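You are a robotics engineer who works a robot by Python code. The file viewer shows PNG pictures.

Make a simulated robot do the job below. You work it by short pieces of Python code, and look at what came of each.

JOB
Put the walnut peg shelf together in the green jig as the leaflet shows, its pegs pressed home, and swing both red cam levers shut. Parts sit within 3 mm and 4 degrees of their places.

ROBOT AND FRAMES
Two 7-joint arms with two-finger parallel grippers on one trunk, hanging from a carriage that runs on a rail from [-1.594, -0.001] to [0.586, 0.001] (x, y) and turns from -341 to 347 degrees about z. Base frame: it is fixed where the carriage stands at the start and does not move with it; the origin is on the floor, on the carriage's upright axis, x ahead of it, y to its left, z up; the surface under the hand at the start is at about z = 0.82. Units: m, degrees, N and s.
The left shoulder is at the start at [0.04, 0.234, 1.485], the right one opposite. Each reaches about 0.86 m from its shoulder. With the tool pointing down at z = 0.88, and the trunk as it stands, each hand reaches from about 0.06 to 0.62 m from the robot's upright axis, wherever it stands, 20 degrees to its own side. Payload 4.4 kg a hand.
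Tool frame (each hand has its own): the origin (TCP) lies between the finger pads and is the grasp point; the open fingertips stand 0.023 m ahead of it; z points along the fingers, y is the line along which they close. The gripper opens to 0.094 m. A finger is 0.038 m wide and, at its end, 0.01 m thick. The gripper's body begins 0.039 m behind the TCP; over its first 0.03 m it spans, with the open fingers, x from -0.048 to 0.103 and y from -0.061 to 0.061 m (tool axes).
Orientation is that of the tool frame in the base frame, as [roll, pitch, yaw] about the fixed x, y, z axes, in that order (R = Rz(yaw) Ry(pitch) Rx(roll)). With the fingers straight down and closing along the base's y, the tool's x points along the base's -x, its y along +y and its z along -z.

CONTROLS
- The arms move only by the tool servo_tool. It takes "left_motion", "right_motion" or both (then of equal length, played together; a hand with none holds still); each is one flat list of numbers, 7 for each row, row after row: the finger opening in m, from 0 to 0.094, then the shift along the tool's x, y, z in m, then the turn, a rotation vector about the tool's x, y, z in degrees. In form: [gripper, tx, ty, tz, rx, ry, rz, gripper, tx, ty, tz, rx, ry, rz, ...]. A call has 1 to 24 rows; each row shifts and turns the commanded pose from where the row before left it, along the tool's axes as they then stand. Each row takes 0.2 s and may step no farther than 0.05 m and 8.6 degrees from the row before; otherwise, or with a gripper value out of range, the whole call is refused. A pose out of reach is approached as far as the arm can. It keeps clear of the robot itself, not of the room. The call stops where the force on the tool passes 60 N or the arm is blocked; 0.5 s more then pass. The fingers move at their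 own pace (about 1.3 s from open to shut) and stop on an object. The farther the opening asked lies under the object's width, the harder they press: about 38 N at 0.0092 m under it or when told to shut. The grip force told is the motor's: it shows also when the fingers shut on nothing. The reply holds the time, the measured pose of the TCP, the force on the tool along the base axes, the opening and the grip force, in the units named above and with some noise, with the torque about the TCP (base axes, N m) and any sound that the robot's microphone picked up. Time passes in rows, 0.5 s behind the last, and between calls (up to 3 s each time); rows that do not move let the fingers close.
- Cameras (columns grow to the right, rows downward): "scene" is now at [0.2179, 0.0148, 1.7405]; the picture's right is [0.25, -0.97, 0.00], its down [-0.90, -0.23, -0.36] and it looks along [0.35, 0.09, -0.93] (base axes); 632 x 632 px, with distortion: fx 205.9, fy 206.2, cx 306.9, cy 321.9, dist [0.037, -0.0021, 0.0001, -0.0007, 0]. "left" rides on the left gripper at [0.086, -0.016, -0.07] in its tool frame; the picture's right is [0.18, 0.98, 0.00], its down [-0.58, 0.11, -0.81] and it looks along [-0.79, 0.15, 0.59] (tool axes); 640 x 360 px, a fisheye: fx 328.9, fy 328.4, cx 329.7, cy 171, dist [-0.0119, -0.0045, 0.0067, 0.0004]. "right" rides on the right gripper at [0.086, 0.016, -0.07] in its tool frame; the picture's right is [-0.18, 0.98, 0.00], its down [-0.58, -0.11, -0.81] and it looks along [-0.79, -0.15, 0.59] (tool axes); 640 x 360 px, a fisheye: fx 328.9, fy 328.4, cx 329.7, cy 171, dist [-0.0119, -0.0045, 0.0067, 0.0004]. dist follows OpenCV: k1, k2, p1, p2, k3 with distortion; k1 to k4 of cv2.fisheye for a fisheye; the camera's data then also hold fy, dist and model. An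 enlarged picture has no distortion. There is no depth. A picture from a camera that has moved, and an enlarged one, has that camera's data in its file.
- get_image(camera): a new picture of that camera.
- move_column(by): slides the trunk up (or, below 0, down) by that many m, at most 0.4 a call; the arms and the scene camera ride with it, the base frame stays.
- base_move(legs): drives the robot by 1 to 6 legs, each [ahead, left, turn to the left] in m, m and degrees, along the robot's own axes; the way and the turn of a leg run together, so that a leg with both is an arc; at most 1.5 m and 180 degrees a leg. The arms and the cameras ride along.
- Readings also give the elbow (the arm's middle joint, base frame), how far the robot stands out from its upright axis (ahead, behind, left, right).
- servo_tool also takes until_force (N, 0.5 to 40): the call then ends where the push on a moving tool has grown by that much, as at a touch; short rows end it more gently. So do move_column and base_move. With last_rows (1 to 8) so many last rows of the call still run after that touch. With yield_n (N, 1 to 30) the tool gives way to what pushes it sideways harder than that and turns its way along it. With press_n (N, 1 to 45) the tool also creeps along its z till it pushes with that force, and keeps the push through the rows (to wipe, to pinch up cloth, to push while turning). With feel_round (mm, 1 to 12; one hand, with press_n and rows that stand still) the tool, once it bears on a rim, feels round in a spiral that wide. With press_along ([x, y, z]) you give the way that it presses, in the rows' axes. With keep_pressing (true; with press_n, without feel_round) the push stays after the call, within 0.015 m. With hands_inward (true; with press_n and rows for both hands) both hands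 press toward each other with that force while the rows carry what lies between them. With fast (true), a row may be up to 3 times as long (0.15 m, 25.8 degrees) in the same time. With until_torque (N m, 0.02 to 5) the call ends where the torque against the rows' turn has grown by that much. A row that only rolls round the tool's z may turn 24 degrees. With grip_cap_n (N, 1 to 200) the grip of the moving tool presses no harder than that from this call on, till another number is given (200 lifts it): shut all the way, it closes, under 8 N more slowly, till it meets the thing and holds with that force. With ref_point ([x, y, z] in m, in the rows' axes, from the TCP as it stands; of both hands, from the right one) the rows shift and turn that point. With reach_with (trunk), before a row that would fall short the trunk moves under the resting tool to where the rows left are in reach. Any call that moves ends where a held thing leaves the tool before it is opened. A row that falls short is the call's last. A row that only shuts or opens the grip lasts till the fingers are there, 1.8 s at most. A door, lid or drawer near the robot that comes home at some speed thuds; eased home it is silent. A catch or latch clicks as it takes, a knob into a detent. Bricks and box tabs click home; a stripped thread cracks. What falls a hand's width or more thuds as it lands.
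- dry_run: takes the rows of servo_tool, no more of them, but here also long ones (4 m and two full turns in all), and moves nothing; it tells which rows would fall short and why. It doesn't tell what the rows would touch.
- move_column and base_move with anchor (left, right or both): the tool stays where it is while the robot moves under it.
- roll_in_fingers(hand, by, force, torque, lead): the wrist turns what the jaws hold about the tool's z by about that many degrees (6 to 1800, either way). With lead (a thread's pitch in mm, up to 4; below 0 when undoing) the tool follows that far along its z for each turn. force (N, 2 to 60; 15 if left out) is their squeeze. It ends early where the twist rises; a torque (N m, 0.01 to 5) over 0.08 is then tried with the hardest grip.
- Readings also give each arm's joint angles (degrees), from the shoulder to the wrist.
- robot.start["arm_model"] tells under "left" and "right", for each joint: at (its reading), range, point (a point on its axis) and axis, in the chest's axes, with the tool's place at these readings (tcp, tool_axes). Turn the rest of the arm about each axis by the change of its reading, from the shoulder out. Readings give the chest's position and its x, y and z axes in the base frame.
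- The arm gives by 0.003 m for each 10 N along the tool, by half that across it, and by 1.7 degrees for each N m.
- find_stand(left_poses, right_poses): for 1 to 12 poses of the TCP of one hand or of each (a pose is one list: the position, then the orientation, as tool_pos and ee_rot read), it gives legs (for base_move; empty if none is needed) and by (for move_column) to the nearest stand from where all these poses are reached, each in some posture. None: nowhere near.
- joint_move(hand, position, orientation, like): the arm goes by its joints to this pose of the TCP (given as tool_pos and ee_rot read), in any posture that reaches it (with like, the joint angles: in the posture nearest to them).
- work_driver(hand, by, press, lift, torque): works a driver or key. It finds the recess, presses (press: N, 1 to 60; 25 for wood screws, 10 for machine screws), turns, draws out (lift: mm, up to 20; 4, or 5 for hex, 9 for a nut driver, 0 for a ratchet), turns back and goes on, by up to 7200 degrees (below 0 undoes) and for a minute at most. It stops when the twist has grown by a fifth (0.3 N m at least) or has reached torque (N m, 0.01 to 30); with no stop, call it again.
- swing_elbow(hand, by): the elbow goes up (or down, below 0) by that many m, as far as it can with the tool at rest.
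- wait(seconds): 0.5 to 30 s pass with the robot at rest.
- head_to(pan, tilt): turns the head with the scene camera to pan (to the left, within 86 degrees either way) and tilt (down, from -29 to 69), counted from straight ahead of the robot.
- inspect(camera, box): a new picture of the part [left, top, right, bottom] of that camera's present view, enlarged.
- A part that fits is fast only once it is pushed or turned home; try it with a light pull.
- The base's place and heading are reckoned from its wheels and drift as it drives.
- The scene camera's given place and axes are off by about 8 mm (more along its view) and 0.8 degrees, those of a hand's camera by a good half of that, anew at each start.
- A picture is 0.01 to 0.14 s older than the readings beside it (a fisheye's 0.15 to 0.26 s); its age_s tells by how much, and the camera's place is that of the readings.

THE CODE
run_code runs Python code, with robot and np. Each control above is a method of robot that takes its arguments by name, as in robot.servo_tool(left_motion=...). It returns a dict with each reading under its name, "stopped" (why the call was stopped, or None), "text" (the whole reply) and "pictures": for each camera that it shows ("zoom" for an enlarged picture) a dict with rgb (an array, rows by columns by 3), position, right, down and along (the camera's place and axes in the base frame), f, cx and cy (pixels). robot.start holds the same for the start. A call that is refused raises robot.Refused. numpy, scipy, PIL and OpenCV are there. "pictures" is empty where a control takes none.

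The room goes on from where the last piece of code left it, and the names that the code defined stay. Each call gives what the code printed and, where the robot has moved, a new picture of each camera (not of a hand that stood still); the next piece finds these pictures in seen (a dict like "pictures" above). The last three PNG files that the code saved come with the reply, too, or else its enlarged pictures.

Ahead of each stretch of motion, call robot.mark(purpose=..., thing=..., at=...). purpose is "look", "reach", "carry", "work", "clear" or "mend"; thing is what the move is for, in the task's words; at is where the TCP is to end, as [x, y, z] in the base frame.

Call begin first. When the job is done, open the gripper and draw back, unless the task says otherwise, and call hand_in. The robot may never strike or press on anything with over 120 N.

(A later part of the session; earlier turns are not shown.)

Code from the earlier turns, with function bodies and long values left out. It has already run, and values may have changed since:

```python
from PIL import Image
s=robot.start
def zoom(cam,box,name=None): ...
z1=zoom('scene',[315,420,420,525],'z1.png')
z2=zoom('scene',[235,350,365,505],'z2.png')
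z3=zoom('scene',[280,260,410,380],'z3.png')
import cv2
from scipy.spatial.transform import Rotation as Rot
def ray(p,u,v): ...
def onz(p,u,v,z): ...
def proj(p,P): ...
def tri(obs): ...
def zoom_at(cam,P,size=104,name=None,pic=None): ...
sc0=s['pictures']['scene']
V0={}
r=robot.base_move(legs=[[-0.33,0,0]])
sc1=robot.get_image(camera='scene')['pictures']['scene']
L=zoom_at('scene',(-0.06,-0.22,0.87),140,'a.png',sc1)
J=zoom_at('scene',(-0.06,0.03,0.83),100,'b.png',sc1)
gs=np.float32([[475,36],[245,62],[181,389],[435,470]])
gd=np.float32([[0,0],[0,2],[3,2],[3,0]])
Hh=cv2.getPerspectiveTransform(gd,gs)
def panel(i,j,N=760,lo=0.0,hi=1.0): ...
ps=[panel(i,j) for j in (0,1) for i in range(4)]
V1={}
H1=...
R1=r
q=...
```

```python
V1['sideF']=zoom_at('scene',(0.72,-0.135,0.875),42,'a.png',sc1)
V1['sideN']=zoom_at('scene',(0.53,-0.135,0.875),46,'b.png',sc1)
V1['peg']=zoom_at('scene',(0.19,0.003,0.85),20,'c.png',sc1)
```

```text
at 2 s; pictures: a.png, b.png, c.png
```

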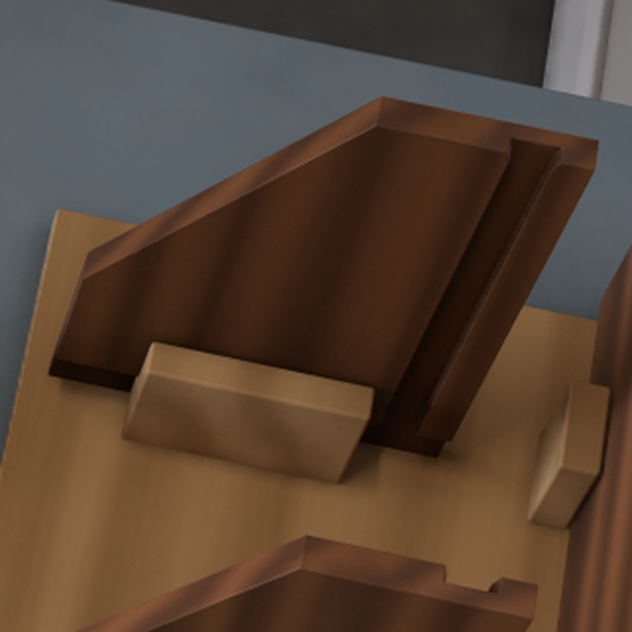

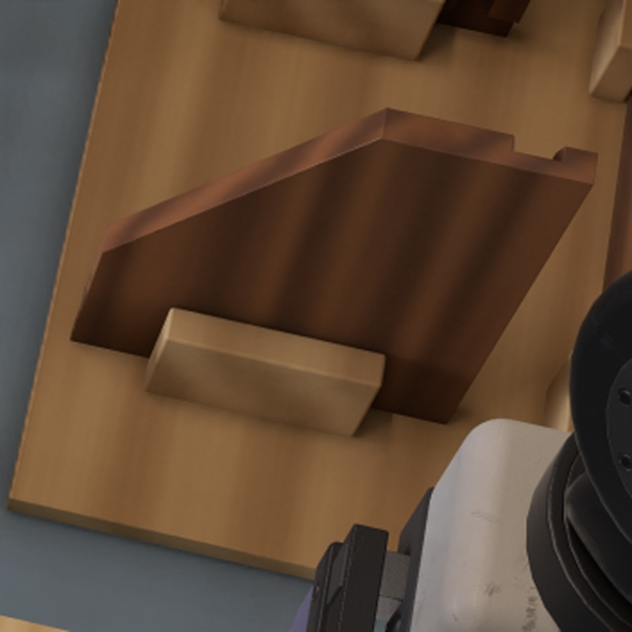

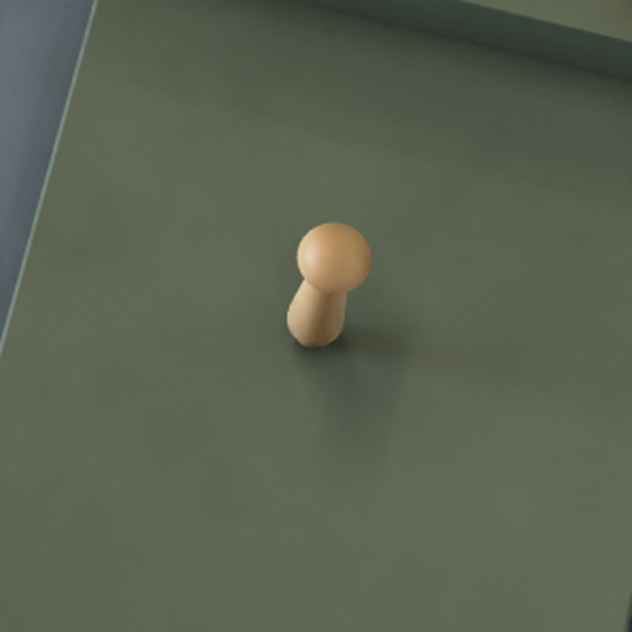

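```python
from scipy.optimize import least_squares
OBS=[]   # (pic, cam, stand, posekey, name,u,v,sig)
def add(pic,cam,stand,pts,sig=1.2):
    key=(cam,stand)+tuple(np.round(pic['position'],4))+tuple(np.round(pic['along'],4))
    for n,(u,v) in pts.items():
        OBS.append((pic,cam,stand,key,n,u,v,sig))
add(V0['jigfar2'],'scene',0,dict(F1=(204,132),F2=(540,219),F3=(187,201),F4=(527,288),F5=(188,218),F6=(510,302),G1=(139,136),G2=(589,252),G3=(88,328),G4=(552,452),G5=(91,339),G6=(540,460),A1=(139,168),A2=(99,318),B1=(586,275),B2=(572,352),C1=(563,363),C2=(549,436),T1=(495,14)))
add(V1['jigfar'],'scene',1,dict(F1=(212,143),F2=(528,217),F3=(197,196),F4=(517,273),F5=(191,254),F6=(495,324),G1=(141,185),G3=(97,345),G4=(537,451),G5=(95,372),G6=(521,475),A1=(143,202),A2=(109,327),B1=(571,280),B2=(558,342),C1=(547,367),C2=(534,427),h1=(177,48),bn=(2,114),bnb=(1,129),P0=(249.5,579),T1=(469,105)))
add(V1['R'],'right',1,dict(F1=(386,347),F2=(128,386),F3=(401,294),F4=(129,336),F5=(370,255),F6=(116,294),G3=(464,129),G4=(64,205),G5=(438,110),G6=(62,183),G2=(68,346),A2=(462,150),A1=(411,278),C2=(73,219),C1=(75,280),B1=(80,352),h1=(360.5,395.5),bn=(518,302),bnb=(505,289),T1=(138,425)))
add(V1['Lf'],'left',1,dict(P0=(325,353),G3=(475,472),G4=(300,441),F1=(452,548),F2=(341,532),F3=(448,527),F4=(329,511),bn=(540,549),SHn=(195,587)),1.5)
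add(z3,'scene',0,dict(h1=(113,440.5),h2=(139.5,356.5),h3=(164,278),h4=(187,203.5),bn=(26,479),bf=(140,143),bf2=(264,175),bn2=(168,515),T1=(259,457),T2=(324,153),TB1=(150,26),N1=(402,340),N2=(400,353),N3=(486,359),N4=(484,371),N5=(285,386),N6=(436,422),SHn=(531,493),SHn2=(544,497)))
add(V0['tray2'],'scene',0,dict(N1=(285,207),N2=(280,232),N3=(441,242),N4=(438,267),N5=(67,293),N6=(344,361),T1=(19,425),SHn=(522,487),SHn2=(549,494),N7=(79,258)))
add(V1['tray'],'scene',1,dict(h1=(90.5,436),h2=(115.5,358),h3=(139,284.5),h4=(161,215),bf=(110,156),bf2=(242,188),T1=(240,465),T2=(303,177),TB1=(113,56),SHf=(570,107),SHf2=(584,109)))
add(V1['sideN'],'scene',1,dict(N1=(388,108),N2=(383,138),N3=(597,153),N4=(593,183),N5=(71,340),N6=(447,423),N7=(102,252),T1=(9,497)))
add(V1['sideF'],'scene',1,dict(S1=(383,96),S2=(378,125),S3=(598,141),S4=(595,168),T2=(57,210),S7=(83,278)))
add(V1['R2'],'right',1,dict(N2=(359,424),N1=(360,433),N4=(257,432),N3=(259,441),N5=(433,261),N6=(256,283),N7=(445,314),T1=(451,182),SHn=(156,350),SHn2=(139,351),F2=(440,141),F4=(441,85),bf2=(497,421)),1.5)
add(z2,'scene',0,dict(P0=(349,251),P1=(176,429),P2=(130,497),K1=(232,571),K2=(329,602),Q1=(209,431),Q2=(416,488)))
add(V1['peg'],'scene',1,dict(P0=(334.5,258)),2)
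add(J,'scene',1,dict(P1=(223,156),P2=(166.5,229),K1=(301.5,314.5),K2=(428,350),Q1=(263,171),Q2=(532,241)))
CAMS=['scene','left','right']
STP={0:(0.004,0.002,0.004)}   # stand priors; stand 1 is the world
EXTRA=[]  # functions of point dict -> residual list
def camc(pic,u,v):
    o,d=ray(pic,u,v); Rm=np.stack([pic['right'],pic['down'],pic['along']],1); c=np.linalg.solve(Rm,d); return c/np.linalg.norm(c)
def ortho(M):
    U,_,Vt=np.linalg.svd(M);return U@Vt
def corr_pose(pic,ce,so,pe=None):
    Rm=ortho(np.stack([pic['right'],pic['down'],pic['along']],1));o=np.array(pic['position'],float)
    o=o+Rm@ce[:3];Rm=Rm@Rot.from_rotvec(ce[3:]).as_matrix()
    if pe is not None:
        o=o+pe[:3];Rm=Rot.from_rotvec(pe[3:]).as_matrix()@Rm
    Rz=Rot.from_rotvec([0,0,so[2]]).as_matrix()
    return Rz@o+[so[0],so[1],0],Rz@Rm
SOL={}
def bundle(verbose=True):
    from collections import Counter
    ks={}
    for o in OBS: ks.setdefault(o[4],set()).add(o[3])
    names=sorted(n for n in ks if len(ks[n])>1); keys=sorted({o[3] for o in OBS}); stands=sorted(STP)
    ob=[o for o in OBS if o[4] in names]
    X0=[SOL['P'][n] if n in SOL.get('P',{}) else tri([(o[0],o[5],o[6]) for o in ob if o[4]==n])[0] for n in names]
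    cs=np.array([camc(o[0],o[5],o[6]) for o in ob]); sg=np.array([o[7]/o[0]['f']*(c[2]**1.5 if 'model' not in o[0] else 1) for o,c in zip(ob,cs)])
    ki=np.array([keys.index(o[3]) for o in ob]);ni=np.array([names.index(o[4]) for o in ob])
    kp={o[3]:o[0] for o in OBS}
    nS=len(stands);nK=len(keys)
    def unpack(x):
        ce={c:x[6*i:6*i+6] for i,c in enumerate(CAMS)};a=18
        so={st:x[a+3*i:a+3*i+3] for i,st in enumerate(stands)};so[1]=np.zeros(3);a+=3*nS
        pe=x[a:a+6*nK].reshape(-1,6);a+=6*nK
        return ce,so,pe,x[a:].reshape(-1,3)
    def res(x,parts=False):
        ce,so,pe,P=unpack(x)
        ps=[corr_pose(kp[k],ce[k[0]],so[k[1]],pe[i]) for i,k in enumerate(keys)]
        O=np.array([p[0] for p in ps])[ki];Rm=np.array([p[1] for p in ps])[ki]
        d=np.einsum('nij,ni->nj',Rm,P[ni]-O);d/=np.linalg.norm(d,axis=1)[:,None]
        e=(d-cs)/sg[:,None]
        if parts: return e
        out=[e.ravel()]
        for c in CAMS:
            k=1 if c=='scene' else 0.55
            out.append(ce[c]/(k*np.array([.005,.005,.008,.009,.009,.009])))
        for st in stands: out.append(so[st]/np.array(STP[st]))
        for i,k in enumerate(keys): out.append(pe[i]/(np.array([.0005]*3+[.0014]*3)*(0.4 if k[0]=='scene' else 1)))
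        Pd=dict(zip(names,P))
        for f in EXTRA: out.append(np.atleast_1d(f(Pd,ce,so)))
        return np.concatenate(out)
    x0=np.concatenate([np.zeros(18+3*nS+6*nK),np.ravel(X0)])
    sol=least_squares(res,x0,loss='soft_l1',f_scale=2.0,x_scale=0.001)
    ce,so,pe,P=unpack(sol.x)
    cov=np.linalg.pinv(sol.jac.T@sol.jac);sd=np.sqrt(np.diag(cov));_,sso,_,sP=unpack(sd)
    SOL.update(ce=ce,so=so,pe=dict(zip(keys,pe)),P=dict(zip(names,P)),sP=dict(zip(names,sP)))
    e=np.linalg.norm(res(sol.x,True),axis=1)
    print('rms',np.sqrt((e**2).mean()),[(o[1],o[2],o[4],round(x,1)) for o,x in zip(ob,e) if x>2.5])
    for i,c in enumerate(CAMS): print(c,ce[c][:3]*1000,np.degrees(ce[c][3:]),'sd',np.round(sd[6*i:6*i+3]*1000,1))
    print({k:np.round(v*[1000,1000,57.3],2) for k,v in so.items()})
    if verbose:
        for n in (names if verbose is True else verbose): print(n,SOL['P'][n],np.round(SOL['sP'][n]*1000,1))
def fix(pic,cam,stand):
    key=(cam,stand)+tuple(np.round(pic['position'],4))+tuple(np.round(pic['along'],4))
    o,Rm=corr_pose(pic,SOL['ce'][cam],SOL['so'].get(stand,np.zeros(3)),SOL['pe'].get(key))
    q=dict(pic);q.update(position=o,right=Rm[:,0],down=Rm[:,1],along=Rm[:,2]);return q
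def level(ns,s=0.0003): return lambda P,ce,so:[(P[n][2]-P[ns[0]][2])/s for n in ns[1:]]
def plumb(a,b,s=0.0003): return lambda P,ce,so:(P[a][:2]-P[b][:2])/s
EXTRA+= [level(['F1','F2','F3','F4']),level(['G1','G2','G3','G4','F5','F6','Q1','Q2']),level(['h1','h2','h3','h4','bn','bf','bf2']),level(['T1','T2']),plumb('F3','F5'),plumb('F4','F6'),plumb('G3','G5'),plumb('G4','G6'),level(['P1','P2']),level(['K1','K2'])]
bundle()
```

```text
rms 1.2208953613823117 [('scene', 1, 'F3', np.float64(2.9)), ('scene', 1, 'C2', np.float64(2.7)), ('right', 1, 'F1', np.float64(2.7)), ('right', 1, 'F3', np.float64(2.6)), ('right', 1, 'F4', np.float64(3.2)), ('right', 1, 'F5', np.float64(5.5)), ('left', 1, 'SHn', np.float64(2.8)), ('scene', 0, 'N7', np.float64(3.0)), ('right', 1, 'F4', np.float64(4.4))]
scene [-3.6589 -0.2513 -2.4838] [ 0.3812  0.5776 -0.2617] sd [3.3 2.7 4.6]
left [-0.8703  0.6939  1.5207] [ 0.1166  0.2135 -0.1531] sd [2.5 2.3 3.3]
right [-0.4466 -0.8077 -0.5911] [ 0.2575 -0.2361 -0.1487] sd [2.4 2.2 3.3]
{0: array([-0.65, -0.57, -0.04]), 1: array([0., 0., 0.])}
A1 [0.3621 0.0785 0.869 ] [3.7 2.5 4.6]
A2 [0.3021 0.0785 0.8679] [3.4 2.5 4.5]
B1 [ 0.3622 -0.1008  0.8878] [3.7 2.7 4.5]
B2 [ 0.3325 -0.1005  0.8882] [3.5 2.7 4.7]
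C1 [ 0.3304 -0.1008  0.8689] [3.5 2.7 4.6]
C2 [ 0.3028 -0.101   0.8647] [3.4 2.7 4.8]
F1 [0.3757 0.0553 0.9061] [3.7 2.5 4.2]
F2 [ 0.3757 -0.0769  0.9062] [3.7 2.6 4.2]
F3 [0.3488 0.0549 0.9059] [3.6 2.4 4.2]
F4 [ 0.3487 -0.0772  0.9058] [3.6 2.6 4.2]
F5 [0.349  0.0549 0.8585] [3.6 2.5 4.5]
F6 [ 0.349  -0.0772  0.8584] [3.6 2.6 4.5]
G1 [0.3761 0.0823 0.8583] [3.8 2.5 4.5]
G2 [ 0.3764 -0.1043  0.8583] [3.7 2.8 4.5]
G3 [0.2975 0.082  0.8582] [3.4 2.5 4.5]
G4 [ 0.2971 -0.1043  0.8582] [3.4 2.7 4.5]
G5 [0.2974 0.082  0.8308] [3.4 2.5 4.8]
G6 [ 0.2969 -0.104   0.8308] [3.4 2.7 4.8]
K1 [-0.0571  0.0321  0.8806] [2.9 2.5 5. ]
K2 [-0.0576 -0.0497  0.8806] [2.9 2.6 5. ]
N1 [ 0.5565 -0.1333  0.9734] [4.8 3.  4.1]
N2 [ 0.5445 -0.1333  0.973 ] [4.7 3.  4.1]
N3 [ 0.5586 -0.2032  0.971 ] [4.8 3.3 4.1]
N4 [ 0.5471 -0.2034  0.9701] [4.8 3.3 4.1]
N5 [ 0.5464 -0.0601  0.8256] [4.8 2.9 5.2]
N6 [ 0.5457 -0.2036  0.8269] [4.9 3.4 5.2]
N7 [ 0.5453 -0.0592  0.8824] [4.8 2.8 4.8]
P0 [ 0.1989 -0.0012  0.8937] [3.  2.4 4.4]
P1 [0.0262 0.1074 0.8823] [2.9 2.6 5.1]
P2 [-0.0287  0.1294  0.8823] [2.9 2.7 5.1]
Q1 [0.0269 0.0812 0.8583] [2.9 2.5 4.5]
Q2 [ 0.0287 -0.1035  0.8582] [2.9 2.7 4.5]
SHn [ 0.4612 -0.2538  0.9585] [4.3 3.4 4.2]
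SHn2 [ 0.4618 -0.2654  0.9568] [4.3 3.5 4.3]
T1 [ 0.4721 -0.0501  0.8254] [4.3 2.8 4.9]
T2 [ 0.8104 -0.0504  0.8254] [6.7 3.4 4.9]
TB1 [0.9308 0.1682 0.8141] [10.   4.   8.8]
bf [0.7522 0.1353 0.8605] [6.3 3.3 4.7]
bf2 [0.747  0.0059 0.8604] [6.3 3.2 4.7]
bn [0.3926 0.1489 0.8605] [3.9 2.7 4.7]
bnb [0.3929 0.1491 0.8467] [4.  2.8 4.9]
h1 [0.4448 0.0826 0.8605] [4.2 2.6 4.7]
h2 [0.5286 0.0795 0.8605] [4.7 2.8 4.7]
h3 [0.6122 0.0763 0.8605] [5.3 3.  4.7]
h4 [0.696  0.0734 0.8605] [5.9 3.1 4.7]
at 2 s; pictures: none, as the robot has not moved
```

```python
gl=zoom_at('scene',np.array(R1['left_tool_pos'])+[-0.02,0,0.07],90,'a.png',sc1)
gr=zoom_at('scene',np.array(R1['right_tool_pos'])+[-0.02,0,0.07],80,'b.png',sc1)
gw=zoom('scene',[350,170,450,270],'c.png')
print(robot.dry_run(right_motion=[0.05,0.037,0.155,0.2,0,0,0]))
```

```text
{'stopped': None, 'text': 'every row is in reach', 'every row is in reach': '', 'pictures': {}}
at 2 s; pictures: scene, a.png, b.png, c.png
```

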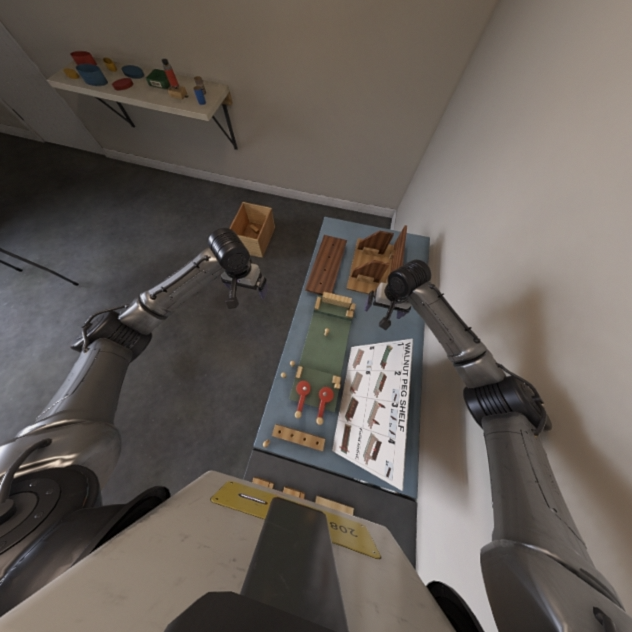

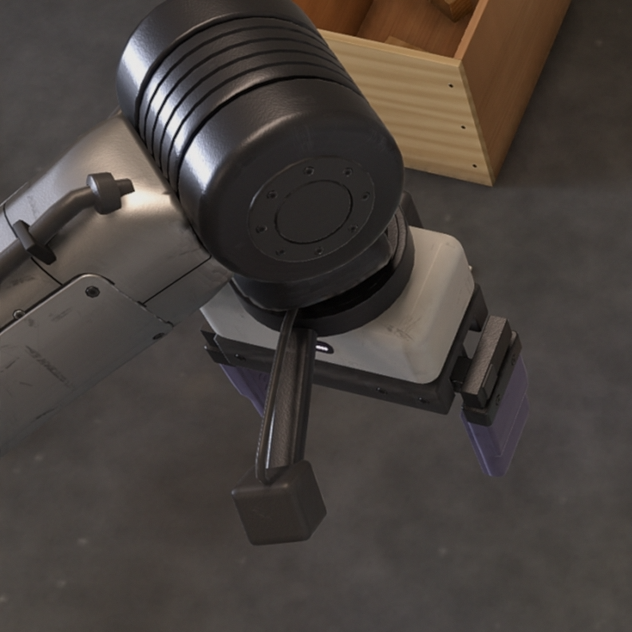

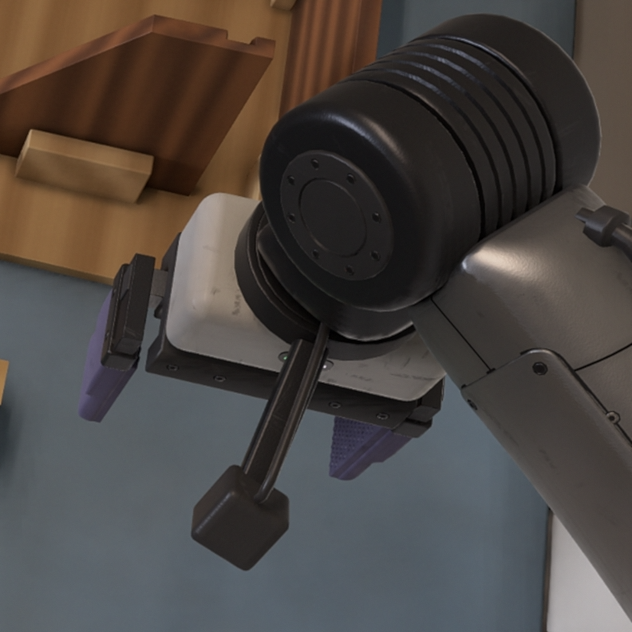

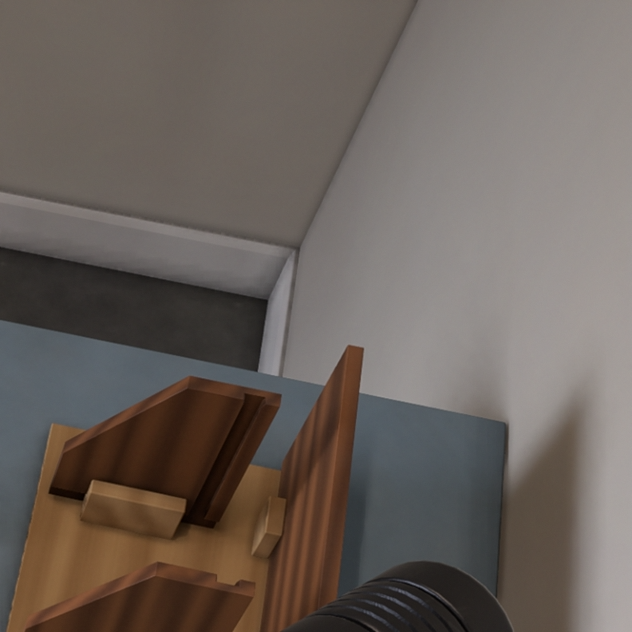

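```python
def Rof(e): return Rot.from_euler('xyz',e,degrees=True).as_matrix()
def pose(r,h): return np.array(r[h+'_tool_pos'],float),Rof(r[h+'_ee_rot'])
def intool(pic,p,R):
    q=dict(pic);q.update(position=R.T@(pic['position']-p),right=R.T@pic['right'],down=R.T@pic['down'],along=R.T@pic['along']);return q
pl,Rl=pose(R1,'left');pr,Rr=pose(R1,'right')
tgl=intool(fix(gl,'scene',1),pl,Rl);tgr=intool(fix(gr,'scene',1),pr,Rr)
tl=intool(fix(H1['left'],'left',1),pl,Rl);tr=intool(fix(H1['right'],'right',1),pr,Rr)
print(intool(H1['left'],pl,Rl)['position'],intool(H1['right'],pr,Rr)['position'])
print('rail -y front',tri([(tgl,447,413),(tl,128,196),(tr,133,237)]))
print('rail +y front',tri([(tgr,146,371),(tl,514,232),(tr,519,208)]))
print('rail rear',tri([(tl,110,277),(tr,122,304)]),tri([(tl,530,299),(tr,539,290)]))
print('screws',tri([(tgl,422,401),(tgr,384,415),(tl,151,234),(tr,148,268)]),tri([(tgl,238,356),(tgr,176,367),(tl,505,259),(tr,496,248)]))
print('screws hand only',tri([(tl,151,234),(tr,148,268)]),tri([(tl,505,259),(tr,496,248)]),tri([(tl,236,246),(tr,207,269)]),tri([(tl,441,260),(tr,409,261)]))
print('tips',tri([(tl,199,55),(tr,197,100)]),tri([(tl,452,97),(tr,453,62)]))
g=fix(gw,'scene',1)
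print('wall foot',onz(g,268,299,0),onz(g,258,372,0),'table back',onz(g,507,423,0.818),onz(g,497,590,0.818))
print('shelf far',onz(g,347,346,0.958),onz(g,363,348,0.958))
f1=fix(sc1,'scene',1);f0=fix(sc0,'scene',0)
print('leaflet TL',tri([(fix(L,'scene',1),515,20),(fix(z1,'scene',0),544,188)]),'BL',tri([(fix(L,'scene',1),240,57),(fix(z1,'scene',0),135,44)]))
AM=s['arm_model']
def fk(h,q,full=False):
    m=AM[h];R=np.eye(3);t=np.zeros(3);pts=[];axs=[]
    for i in range(7):
        p=np.array(m['point'][i]);a=np.array(m['axis'][i]);a=a/np.linalg.norm(a)
        pts.append(R@p+t);axs.append(R@a)
        Ri=Rot.from_rotvec(a*np.radians(q[i]-m['at'][i])).as_matrix()
        t=R@(p-Ri@p)+t;R=R@Ri
    P=R@np.array(m['tcp'])+t;Rt=R@ortho(np.array(m['tool_axes']).T)
    return (P,Rt,np.array(pts),np.array(axs)) if full else (P,Rt)
def ikstep(h,q,P,R,iters=30):
    q=np.array(q,float);rg=np.array(AM[h]['range'])
    for _ in range(iters):
        p,Rt,pts,axs=fk(h,q,True)
        e=np.r_[P-p,0.3*Rot.from_matrix(R@Rt.T).as_rotvec()]
        if np.linalg.norm(e)<2e-4: break
        Jm=np.vstack([np.cross(axs,p-pts).T,0.3*axs.T])
        dq=Jm.T@np.linalg.solve(Jm@Jm.T+1e-4*np.eye(6),e)
        q=np.clip(q+np.degrees(dq)*min(1,0.2/max(np.abs(dq).max(),1e-9)),rg[:,0]+2,rg[:,1]-2)
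    return q,np.linalg.norm(e)
print(fk('left',R1['left_joint angles']))
```

```text
[ 0.0871 -0.0172 -0.069 ] [ 0.0851  0.0177 -0.0703]
rail -y front (array([ 0.0266, -0.0497, -0.0378]), [1.8, 0.5, 2.2])
rail +y front (array([ 0.0268,  0.0453, -0.0374]), [2.8, 2.7, 2.5])
rail rear (array([ 0.0218, -0.0507, -0.0559]), [1.7, 1.7]) (array([ 0.0186,  0.0498, -0.0551]), [1.2, 1.2])
screws (array([ 0.0286, -0.0406, -0.0461]), [2.1, 1.8, 0.6, 3.6]) (array([ 0.0286,  0.037 , -0.0462]), [0.6, 1.8, 2.0, 2.6])
screws hand only (array([ 0.0228, -0.0431, -0.0452]), [1.8, 1.8]) (array([ 0.0214,  0.0407, -0.0444]), [1.5, 1.5]) (array([ 0.0219, -0.0249, -0.0446]), [1.6, 1.6]) (array([ 0.0202,  0.0216, -0.0442]), [1.6, 1.6])
tips (array([ 0.0159, -0.0521,  0.0275]), [0.9, 0.9]) (array([0.0079, 0.052 , 0.0373]), [0.0, 0.0])
wall foot [ 2.0226 -0.4374  0.    ] [ 1.8478 -0.4385  0.    ] table back [ 0.9263 -0.4486  0.818 ] [ 0.7374 -0.4476  0.818 ]
shelf far [ 0.8152 -0.2523  0.958 ] [ 0.8164 -0.2647  0.958 ]
leaflet TL (array([ 0.174 , -0.2793,  1.0819]), [0.5, 0.5]) BL (array([ 0.1745, -0.1278,  0.8278]), [0.3, 0.3])
(array([ 0.5039,  0.2791, -0.2995]), array([[-1.    , -0.0005, -0.002 ],
       [-0.0005,  1.    ,  0.0005],
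       [ 0.002 ,  0.0005, -1.    ]]))
at 2 s; pictures: none, as the robot has not moved
```

```python
from scipy.spatial.transform import Slerp
from scipy.ndimage import gaussian_filter1d
R0=np.diag([-1.,1,-1])
def RX(a): return Rot.from_euler('x',a,degrees=True).as_matrix()
def RY(a): return Rot.from_euler('y',a,degrees=True).as_matrix()
def RZ(a): return Rot.from_euler('z',a,degrees=True).as_matrix()
ST={'stand':1,'last':R1}
CMD={'left':[np.array([0.1733,0.2806,1.1865]),RZ(0.22)@R0,0.094],'right':[np.array([0.2362,-0.1562,1.148]),RZ(0.25)@R0,0.094]}
def path(h,wps,v=0.04,w=7.5,blend=0.6,n=None,start=None):
    p0,Ra,g0=start or CMD[h]
    P=[p0]+[np.array(x[0],float) for x in wps];Rs=[Ra]+[x[1] for x in wps];G=[g0]+[x[2] for x in wps]
    T=[0]
    for i in range(1,len(P)):
        vi=wps[i-1][3] if len(wps[i-1])>3 else v
        T.append(T[-1]+max(np.linalg.norm(P[i]-P[i-1])/vi,np.degrees(Rot.from_matrix(Rs[i]@Rs[i-1].T).magnitude())/w,1e-3))
    T=np.array(T);sl=Slerp(T,Rot.from_matrix(np.array(Rs)))
    ramp=1.5 if T[-1]>2 else 0.0
    N=n or max(1,int(np.ceil(T[-1]+ramp)))
    tt=(np.arange(N)+.5);sp=np.minimum(1,np.minimum(tt,N-tt)/ramp) if ramp else np.ones(N)
    sv=np.cumsum(sp)/sp.sum()*T[-1]
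    out=[]
    for k,t in enumerate(sv):
        t=min(t,T[-1]);b=min(blend,t,T[-1]-t);ts=np.clip(t+np.linspace(-b,b,9),0,T[-1])
        p=np.mean([[np.interp(x,T,[q[j] for q in P]) for j in range(3)] for x in ts],0)
        gi=G[min(len(G)-1,max(1,int(np.searchsorted(T,t-1e-9))))]
        out.append((p,sl(ts).mean().as_matrix(),gi))
    return out
def rows_of(h,ps,start=None):
    p,R,_=start or CMD[h];rows=[]
    for q,Rq,g in ps:
        rows+=[float(g)]+[float(x) for x in R.T@(q-p)]+[float(x) for x in Rot.from_matrix(R.T@Rq).as_rotvec(degrees=True)];p,R=q,Rq
    return rows
def report(r,hs):
    ST['last']=r
    if r.get('stopped'): print('STOPPED:',r['stopped'])
    for h in hs:
        p,R=pose(r,h)
        print(h,p,r[h+'_ee_rot'],'err mm',np.round((p-CMD[h][0])*1000,1),'deg',np.round(Rot.from_matrix(R@CMD[h][1].T).as_rotvec(degrees=True),2),'F',r[h+'_force'],'M',r[h+'_ft_torque'],'w',r[h+'_width'],r[h+'_finger_force'],'q',r[h+'_joint angles'],'elbow',r[h+'_elbow'])
    known=set(R1.keys())
    print('t',r['time'],'out',r['stands out'],{k:v for k,v in r.items() if k not in known})
def sync(h,r=None):
    p,R=pose(r or ST['last'],h);CMD[h][0]=p;CMD[h][1]=R
def run(plans,**kw):
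    N=len(next(iter(plans.values())))
    for a in range(0,N,24):
        r=robot.servo_tool(**{h+'_motion':rows_of(h,ps[a:a+24]) for h,ps in plans.items()},**kw)
        for h,ps in plans.items(): CMD[h]=list(ps[a:a+24][-1])
        if r.get('stopped'): break
    report(r,plans);return r
def go(h,wps,v=0.04,w=7.5,blend=0.6,hold=0,**kw):
    ps=path(h,wps,v,w,blend);ps+= [ps[-1]]*hold
    return run({h:ps},**kw)
def dry(h,wps,**kw):
    ps=path(h,wps,**kw)
    if len(ps)>24: ps=[ps[int(i)] for i in np.linspace(0,len(ps)-1,24)]
    print(len(ps),robot.dry_run(**{h+'_motion':rows_of(h,ps)})['text'])
Rp0=RY(-25)@R0
print(Rp0)
P0=SOL['P']['P0'].copy()
g0=P0-Rp0[:,2]*0.008
wp=[(g0+[-0.01,0.03,0.11],Rp0,0.05),(g0+[0,0,0.05],Rp0,0.05,0.03)]
dry('left',wp+[(g0,Rp0,0.05)])
robot.mark(purpose="reach",thing="peg standing in the green jig",at=list(map(float,g0)))
r=go('left',wp)
```

```text
[[-0.9063  0.      0.4226]
 [ 0.      1.      0.    ]
 [-0.4226  0.     -0.9063]]
13 every row is in reach
left [ 0.1949 -0.0019  0.9504] [-179.9, 24.8, -179.8] err mm [-0.6 -0.7 -0.5] deg [-0.09  0.2   0.16] F [0.0, -0.9, 0.0] M [-0.01, 0.01, -0.02] w 0.0501 0.1 q [32.7, 5.5, -63.8, 68.0, 10.4, -66.8, 59.4] elbow [-0.0773, 0.242, 1.1785]
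t 5.3 out [0.62, 0.094, 0.323, 0.459] {"left joints allow a turn about the tool's z of": [280.0, -110.0]}
at 5 s; pictures: scene, left
```

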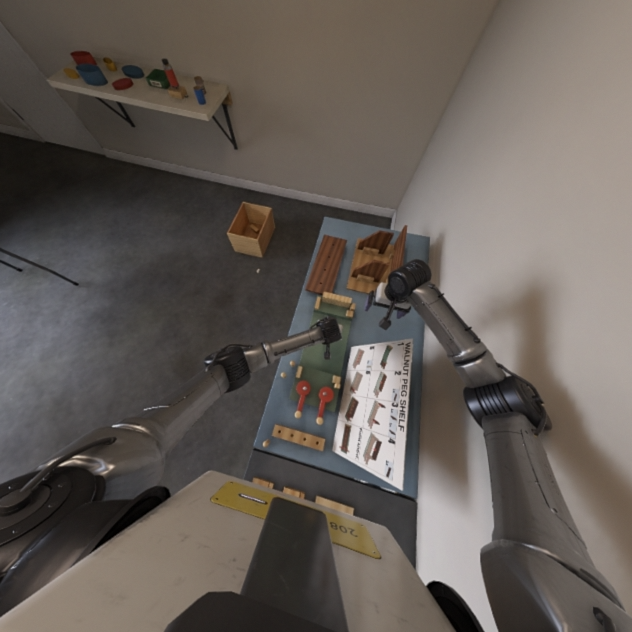

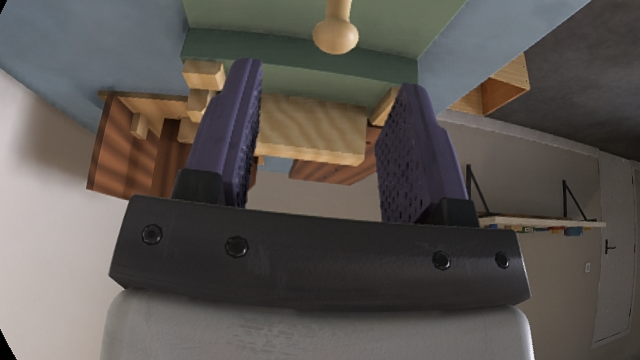

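```python
rA=r
A0=seen['left']
A1=zoom('left',[150,0,450,170],'a.png')
A2=zoom('left',[230,0,450,12],'b.png')
print({a:b for a,b in A2.items() if a!='rgb'})
q=fix(A1,'left',1)
for n in ['P0','G3','G4','G5','G6','F1','F2','F3','F4','F5','C2','A2','h1']: print(n,proj(q,SOL['P'][n]))
```

```text
{'position': array([ 0.0867, -0.0184,  0.9772]), 'right': array([-0.1697,  0.9824, -0.0782]), 'down': array([0.189 , 0.1102, 0.9757]), 'along': array([ 0.9673,  0.1508, -0.2044]), 'f': 825.2, 'cx': 287.0, 'cy': 788.8, 'age_s': 0.194}
P0 [[416.7545 242.7316]]
G3 [[565.9538 354.233 ]]
G4 [[ 97.2734 276.4012]]
G5 [[567.1375 295.7946]]
G6 [[111.3319 212.0155]]
F1 [[448.7445 496.2282]]
F2 [[190.0296 465.3591]]
F3 [[462.6454 484.0592]]
F4 [[179.079  448.5223]]
F5 [[467.8021 392.8107]]
C2 [[107.9821 301.745 ]]
A2 [[552.7883 378.9503]]
h1 [[464.9153 456.748 ]]
at 5 s; pictures: a.png, b.png
```

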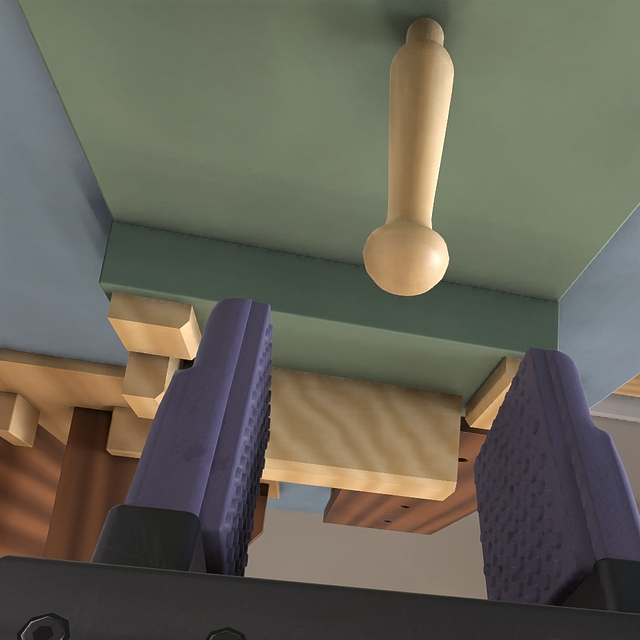

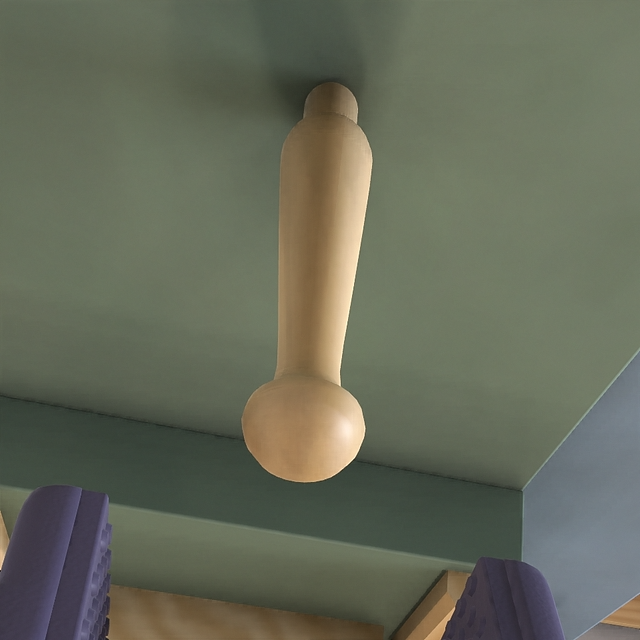

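```python
add(A1,'left',1,dict(P0=(405.5,258),G3=(557,359),G4=(99,284),G5=(558,300),G6=(113,221),F1=(443,501),F3=(457,485),F5=(462,395),h1=(462.5,459.5),h3=(406,506),h4=(388,521),bf2=(323,523)))
tiles=[];TZ=[]
for cam,pts in (('left',[(151,234),(236,246),(441,260),(505,259)]),('right',[(148,268),(207,269),(409,261),(496,248)])):
    row=[]
    for u,v in pts:
        z=zoom(cam,[u-20,v-20,u+20,v+20]);TZ.append(z);row.append(cv2.resize(z['rgb'],(320,320),interpolation=cv2.INTER_AREA))
    tiles.append(np.hstack(row))
Image.fromarray(np.clip(np.vstack(tiles)*2.0,0,255).astype(np.uint8)).save('a.png')
FT=[zoom('left',[225,40,285,100]),zoom('left',[380,65,440,125]),zoom('right',[165,85,225,145]),zoom('right',[435,45,495,105])]
Image.fromarray(np.vstack([np.hstack([z['rgb'] for z in FT[:2]]),np.hstack([z['rgb'] for z in FT[2:]])])).save('b.png')
bundle(['P0','G3','G5','F3','h1'])
```

```text
rms 1.221289851716891 [('scene', 1, 'F3', np.float64(2.9)), ('scene', 1, 'C2', np.float64(2.7)), ('right', 1, 'F3', np.float64(2.7)), ('right', 1, 'F4', np.float64(3.4)), ('right', 1, 'F5', np.float64(5.8)), ('left', 1, 'SHn', np.float64(3.2)), ('scene', 0, 'N7', np.float64(3.0)), ('right', 1, 'F4', np.float64(4.5))]
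scene [-2.183  -0.0757 -2.8149] [ 0.4155  0.5457 -0.4221] sd [2.9 2.6 4.2]
left [ 0.0492  2.7021 -3.5878] [ 0.1317  0.3169 -0.2314] sd [2.  2.1 2.5]
right [-0.7974  0.5283 -1.4858] [ 0.175  -0.1371 -0.2614] sd [2.  2.1 2.5]
{0: array([-1.47,  0.21, -0.04]), 1: array([0., 0., 0.])}
P0 [ 0.1985 -0.0022  0.8973] [2.4 2.1 2.3]
G3 [0.297  0.0811 0.8608] [2.4 2.3 2.3]
G5 [0.297  0.0811 0.8329] [2.5 2.3 2.4]
F3 [0.3481 0.0542 0.9087] [2.5 2.3 2.3]
h1 [0.4437 0.0822 0.8636] [2.7 2.5 2.5]
at 5 s; pictures: a.png, b.png
```

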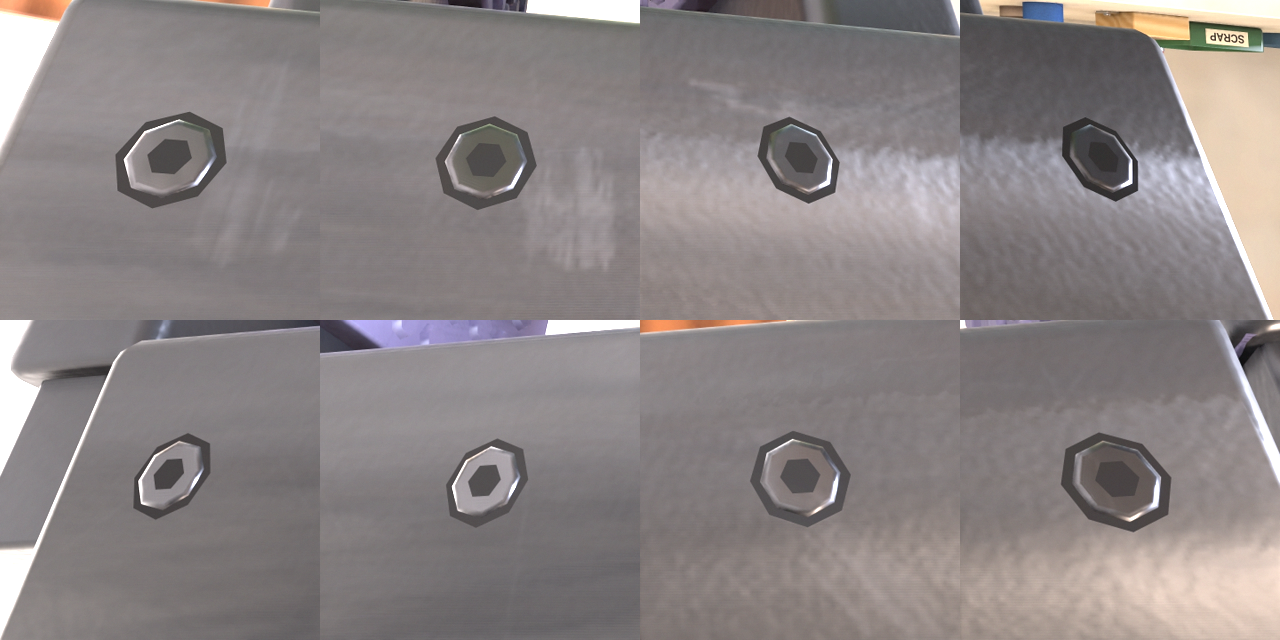

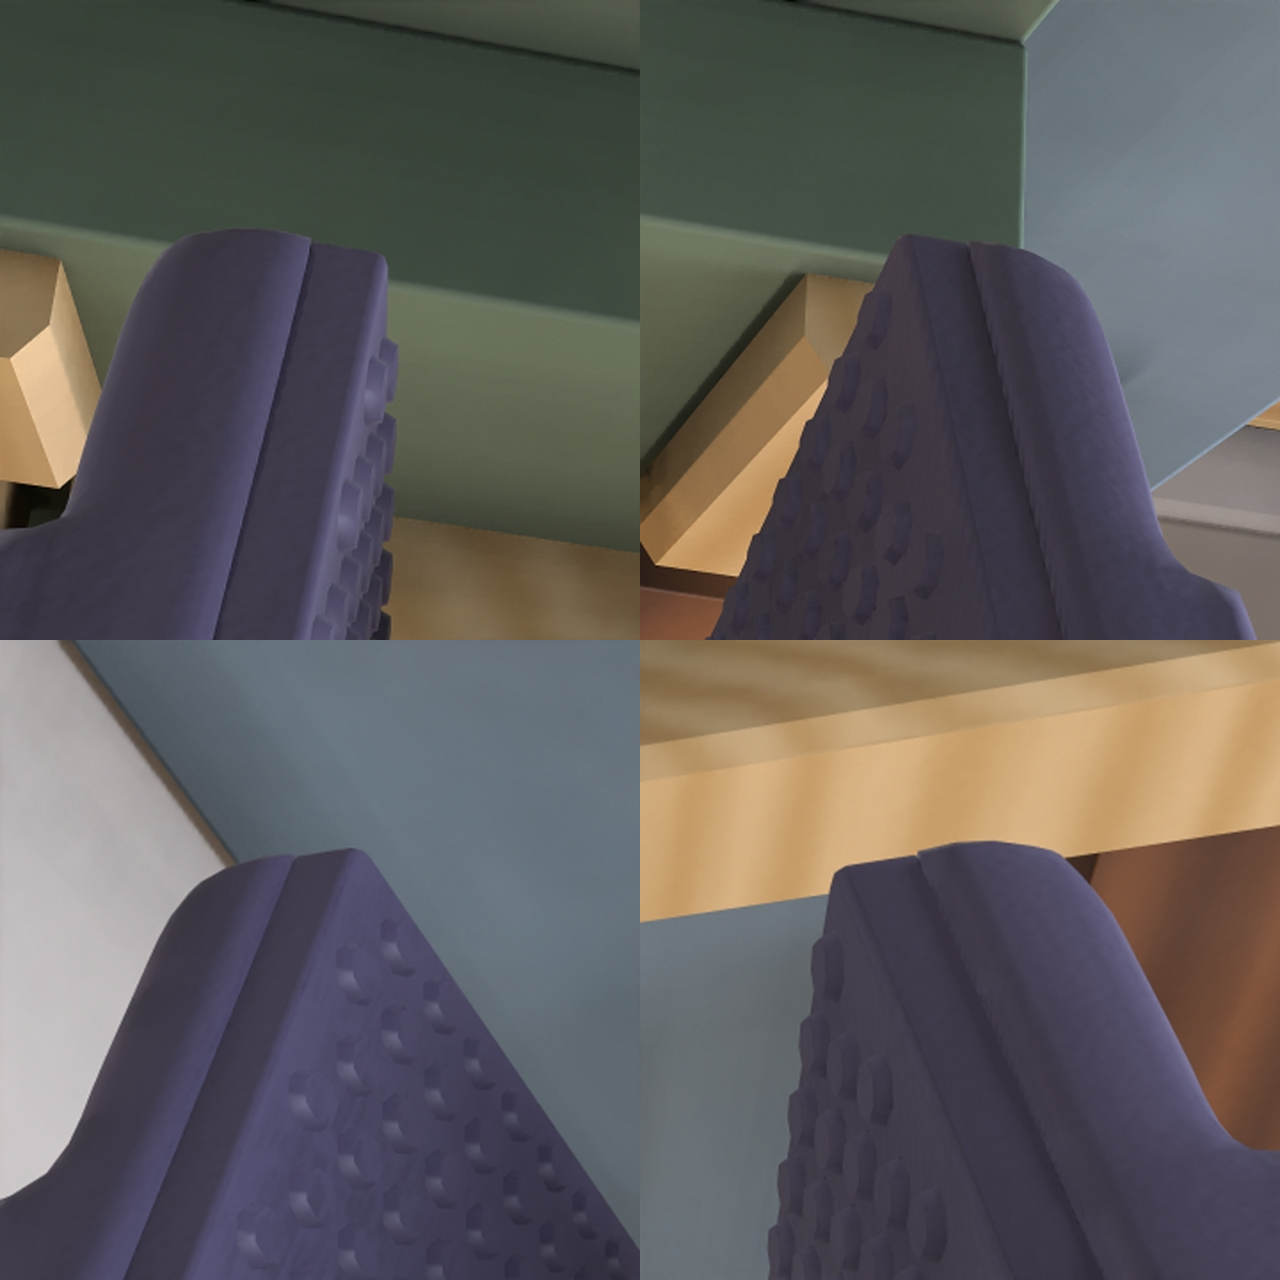

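```python
NOM={}
for h in ('left','right'):
    q=intool(s['pictures'][h],*pose(s,h));print(q['position'],q['right'],q['down'],q['along']);NOM[h]={k:q[k] for k in ('position','right','down','along')}
def toolpic(pic,h,ce=None):
    q=dict(pic);q.update(NOM[h]);o,Rm=corr_pose(q,SOL['ce'][h] if ce is None else ce,np.zeros(3))
    q.update(position=o,right=Rm[:,0],down=Rm[:,1],along=Rm[:,2]);return q
sp=[(170,158),(166,160),(161,158),(143,157),(168,154),(164,161),(159,156),(157,159)]
hs=['left']*4+['right']*4
TO={'so':[],'si':[],'tip':[]}
for i in range(8):
    TO['so' if i%4 in (0,3) else 'si'].append((hs[i],camc(TZ[i],sp[i][0]*2,sp[i][1]*2),-1 if i%4<2 else 1,0))
for z,h,uv,sg,g in zip(FT,['left','left','right','right'],[(387,254),(263,233),(364,207),(194,229)],[-1,1,-1,1],[0.0501,0.0501,0.0942,0.0942]):
    TO['tip'].append((h,camc(z,*uv),sg,g/2))
def toolres(P,ce,so,show=False):
    cp={h:corr_pose(NOM[h],ce[h],np.zeros(3)) for h in NOM};out=[]
    for n,l in TO.items():
        A=np.zeros((3,3));b=np.zeros(3);rs=[]
        for h,c,sg,off in l:
            o=cp[h][0]*[1,sg,1]-[0,off,0];d=(cp[h][1]@c)*[1,sg,1];M=np.eye(3)-np.outer(d,d);A+=M;b+=M@o;rs.append((o,M))
        X=np.linalg.solve(A,b);e=np.concatenate([M@(X-o) for o,M in rs])
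        out+=list(e/(0.0002 if n=='tip' else 0.0001))
        if n=='tip': out+=list((X-[0.0188,0.0004,0.023])/[0.001,0.0005,0.0005])
        if show: print(n,X,np.round(np.abs(e).max()*1000,2))
    return out
toolres(None,SOL['ce'],None,True)
EXTRA.append(toolres)
OBS[:]=[o for o in OBS if not (o[1]=='right' and o[4] in ('F5','F4','F3'))]
bundle(['P0','P1','G3','G5','F3','h1'])
toolres(None,SOL['ce'],None,True);
```

```text
[ 0.0865 -0.0164 -0.0689] [0.1867 0.9824 0.0019] [-0.5816  0.1121 -0.8057] [-0.7917  0.1494  0.5923]
[ 0.0871  0.0178 -0.0688] [-0.1855  0.9826 -0.0019] [-0.5805 -0.1112 -0.8066] [-0.7928 -0.1487  0.5912]
so [ 0.0258  0.0408 -0.0479] 0.91
si [ 0.0258  0.0224 -0.0478] 0.95
tip [0.0177 0.002  0.0259] 0.91
rms 0.9862136579187123 [('scene', 1, 'C2', np.float64(3.0)), ('left', 1, 'SHn', np.float64(3.4)), ('scene', 0, 'N7', np.float64(3.0)), ('left', 1, 'F3', np.float64(2.8))]
scene [-2.9025 -1.6407 -5.2892] [ 0.4475  0.5126 -0.3777] sd [2.4 1.9 2.6]
left [ 1.3318  2.9182 -2.3073] [-0.0215  0.2714 -0.1571] sd [0.3 0.7 1. ]
right [-0.511   0.8986 -1.4308] [ 0.0221 -0.1166 -0.164 ] sd [0.3 0.7 1. ]
{0: array([-0.36,  0.07, -0.04]), 1: array([0., 0., 0.])}
P0 [ 0.2003 -0.0007  0.8968] [1.3 0.5 1.1]
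P1 [0.0275 0.1076 0.8845] [1.4 1.  2.8]
G3 [0.2992 0.0829 0.8605] [1.3 0.8 1.1]
G5 [0.2991 0.0828 0.8328] [1.3 0.8 1.3]
F3 [0.3504 0.0557 0.9099] [1.4 0.7 1.1]
h1 [0.4461 0.0838 0.8641] [1.6 1.  1.5]
so [ 0.0272  0.0394 -0.0487] 0.07
si [ 0.0272  0.0216 -0.0487] 0.03
tip [0.019  0.0009 0.023 ] 0.08
at 5 s; pictures: none, as the robot has not moved
```

```python
for h,sg in (('left',1),('right',-1)):
    rt=np.array([0.186*sg,0.9825,0]);al=np.array([-0.792,0.1497*sg,0.592]);rt/=np.linalg.norm(rt);al-=rt*(al@rt);al/=np.linalg.norm(al)
    NOM[h]=dict(position=np.array([0.0861,-0.0163*sg,-0.0697]),right=rt,down=np.cross(al,rt),along=al)
bundle(['P0','P1','G3','G5','F3','h1'])
P0=SOL['P']['P0'].copy()
q=fix(A2,'left',1)
zf=SOL['P']['G5'][2]
a_,b_=onz(q,304,104,zf+0.001),onz(q,358,108,zf+0.001);print('tenon',a_,b_,np.linalg.norm(a_-b_),onz(q,331,82,zf))
a_,b_=onz(q,241,422,P0[2]),onz(q,366,430,P0[2]);print('head',a_,b_,np.linalg.norm(a_-b_))
g0=P0-Rp0[:,2]*0.008
r=go('left',[(g0,Rp0,0.036)],v=0.02)
B1=zoom('left',[200,20,450,150],'a.png');rB=r
print(proj(fix(B1,'left',1),P0))
```

```text
rms 0.9913069612214837 [('scene', 1, 'C2', np.float64(2.9)), ('right', 1, 'C2', np.float64(2.5)), ('left', 1, 'SHn', np.float64(3.3)), ('scene', 0, 'N7', np.float64(3.0)), ('left', 1, 'F3', np.float64(2.9))]
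scene [-2.9446 -1.3566 -2.4706] [ 0.4587  0.5144 -0.3697] sd [2.4 1.9 2.6]
left [ 1.2062  2.2074 -1.5276] [ 0.0032  0.2696 -0.2189] sd [0.3 0.7 1. ]
right [ 1.105  -0.3385 -1.2747] [-0.009  -0.1545 -0.1182] sd [0.3 0.7 1. ]
{0: array([-1.28,  0.06, -0.05]), 1: array([0., 0., 0.])}
P0 [ 0.2003 -0.0005  0.8965] [1.3 0.5 1.1]
P1 [0.028  0.1077 0.8841] [1.4 1.  2.8]
G3 [0.299  0.0829 0.8603] [1.3 0.8 1.1]
G5 [0.2989 0.0829 0.8326] [1.3 0.8 1.3]
F3 [0.35   0.0558 0.9095] [1.4 0.8 1.1]
h1 [0.4455 0.0838 0.8638] [1.6 1.  1.4]
tenon [ 0.2007 -0.0052  0.8336] [0.1991 0.0041 0.8336] 0.009422543648876677 [ 0.1968 -0.0013  0.8326]
head [ 0.2017 -0.0103  0.8965] [0.198  0.0092 0.8965] 0.019838804157534737
left [ 0.1976 -0.0014  0.9043] [-179.9, 24.8, -179.8] err mm [ 0.6 -0.9  0.5] deg [-0.09  0.2   0.16] F [-0.1, 0.6, -0.3] M [-0.01, 0.02, 0.03] w 0.0361 0.1 q [32.0, 2.0, -64.0, 56.4, 8.7, -58.0, 59.1] elbow [-0.0789, 0.2201, 1.1753]
t 6.6 out [0.62, 0.094, 0.304, 0.459] {"left joints allow a turn about the tool's z of": [280.0, -110.0]}
[[326.0039 456.3232]]
at 7 s; pictures: scene, left, a.png
```

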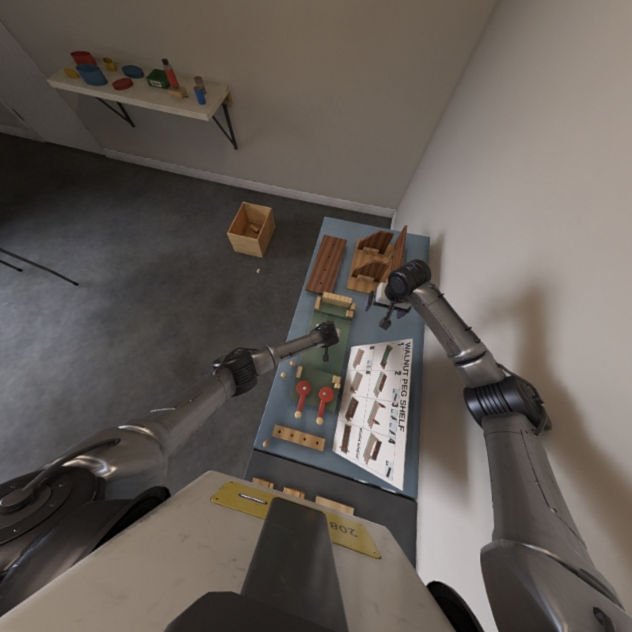

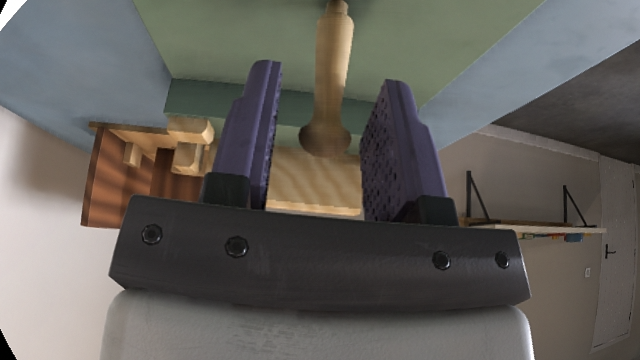

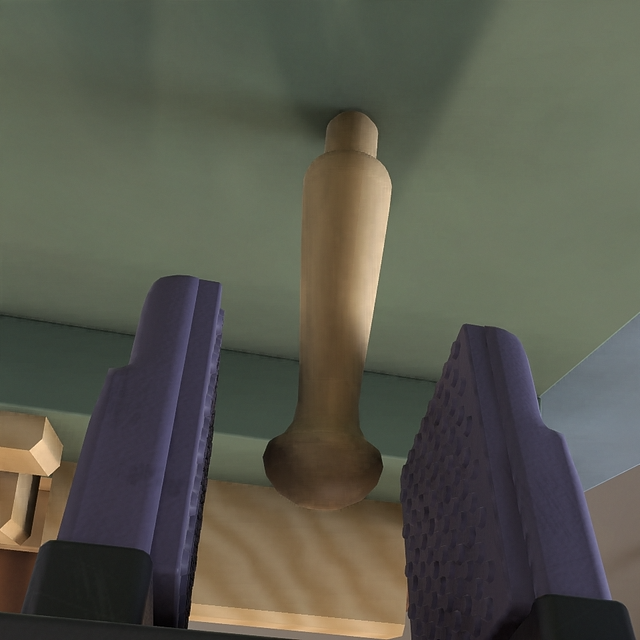

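```python
add(B1,'left',1,dict(P0=(323,464),G5=(540,398)),2.0)
def grip(h,g,dp=(0,0,0),n=1,**kw):
    p,R,_=CMD[h];return run({h:[(p+np.array(dp),R,g)]*n},**kw)
r=grip('left',0.0,grip_cap_n=25)
B2=zoom('left',[200,20,450,150],'a.png')
if 0.014<r['left_width']<0.022:
    park=np.array([-0.098,0.125,g0[2]-0.0125])
    robot.mark(purpose="carry",thing="peg from the green jig to the table",at=list(map(float,park)))
    r=go('left',[(g0+[-0.01,0.004,0.08],Rp0,0,0.03),(park+[0.0,0,0.095],Rp0,0),(park+[0,0,0.006],Rp0,0,0.025)],blend=0.9)
    B3=zoom('left',[200,20,450,150],'b.png')
```

```text
left [ 0.1981 -0.0013  0.9043] [-179.9, 24.8, -179.8] err mm [ 1.1 -0.8  0.5] deg [-0.09  0.2   0.16] F [-0.4, -1.5, -0.1] M [-0.01, 0.02, -0.01] w 0.0183 17.7 q [32.0, 2.0, -63.9, 56.3, 8.7, -57.9, 59.0] elbow [-0.0789, 0.2201, 1.1753]
t 7.9 out [0.62, 0.094, 0.304, 0.459] {'left_mean force': [0.09, 0.01, -0.13], 'right_mean force': [-0.08, -0.03, -0.08], "left joints allow a turn about the tool's z of": [280.0, -110.0]}
left [-0.0987  0.1257  0.8992] [-179.9, 24.8, -179.8] err mm [-0.7  0.7  1.9] deg [-0.09  0.2   0.16] F [0.2, -0.6, -0.4] M [-0.03, 0.04, -0.02] w 0.0181 22.5 q [3.2, 33.6, -73.5, 106.8, -12.8, -69.4, 80.5] elbow [-0.2628, 0.4163, 1.158]
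t 11.6 out [0.62, 0.094, 0.49, 0.459] {"left joints allow a turn about the tool's z of": [310.0, -160.0]}
at 12 s; pictures: scene, left, a.png, b.png
```

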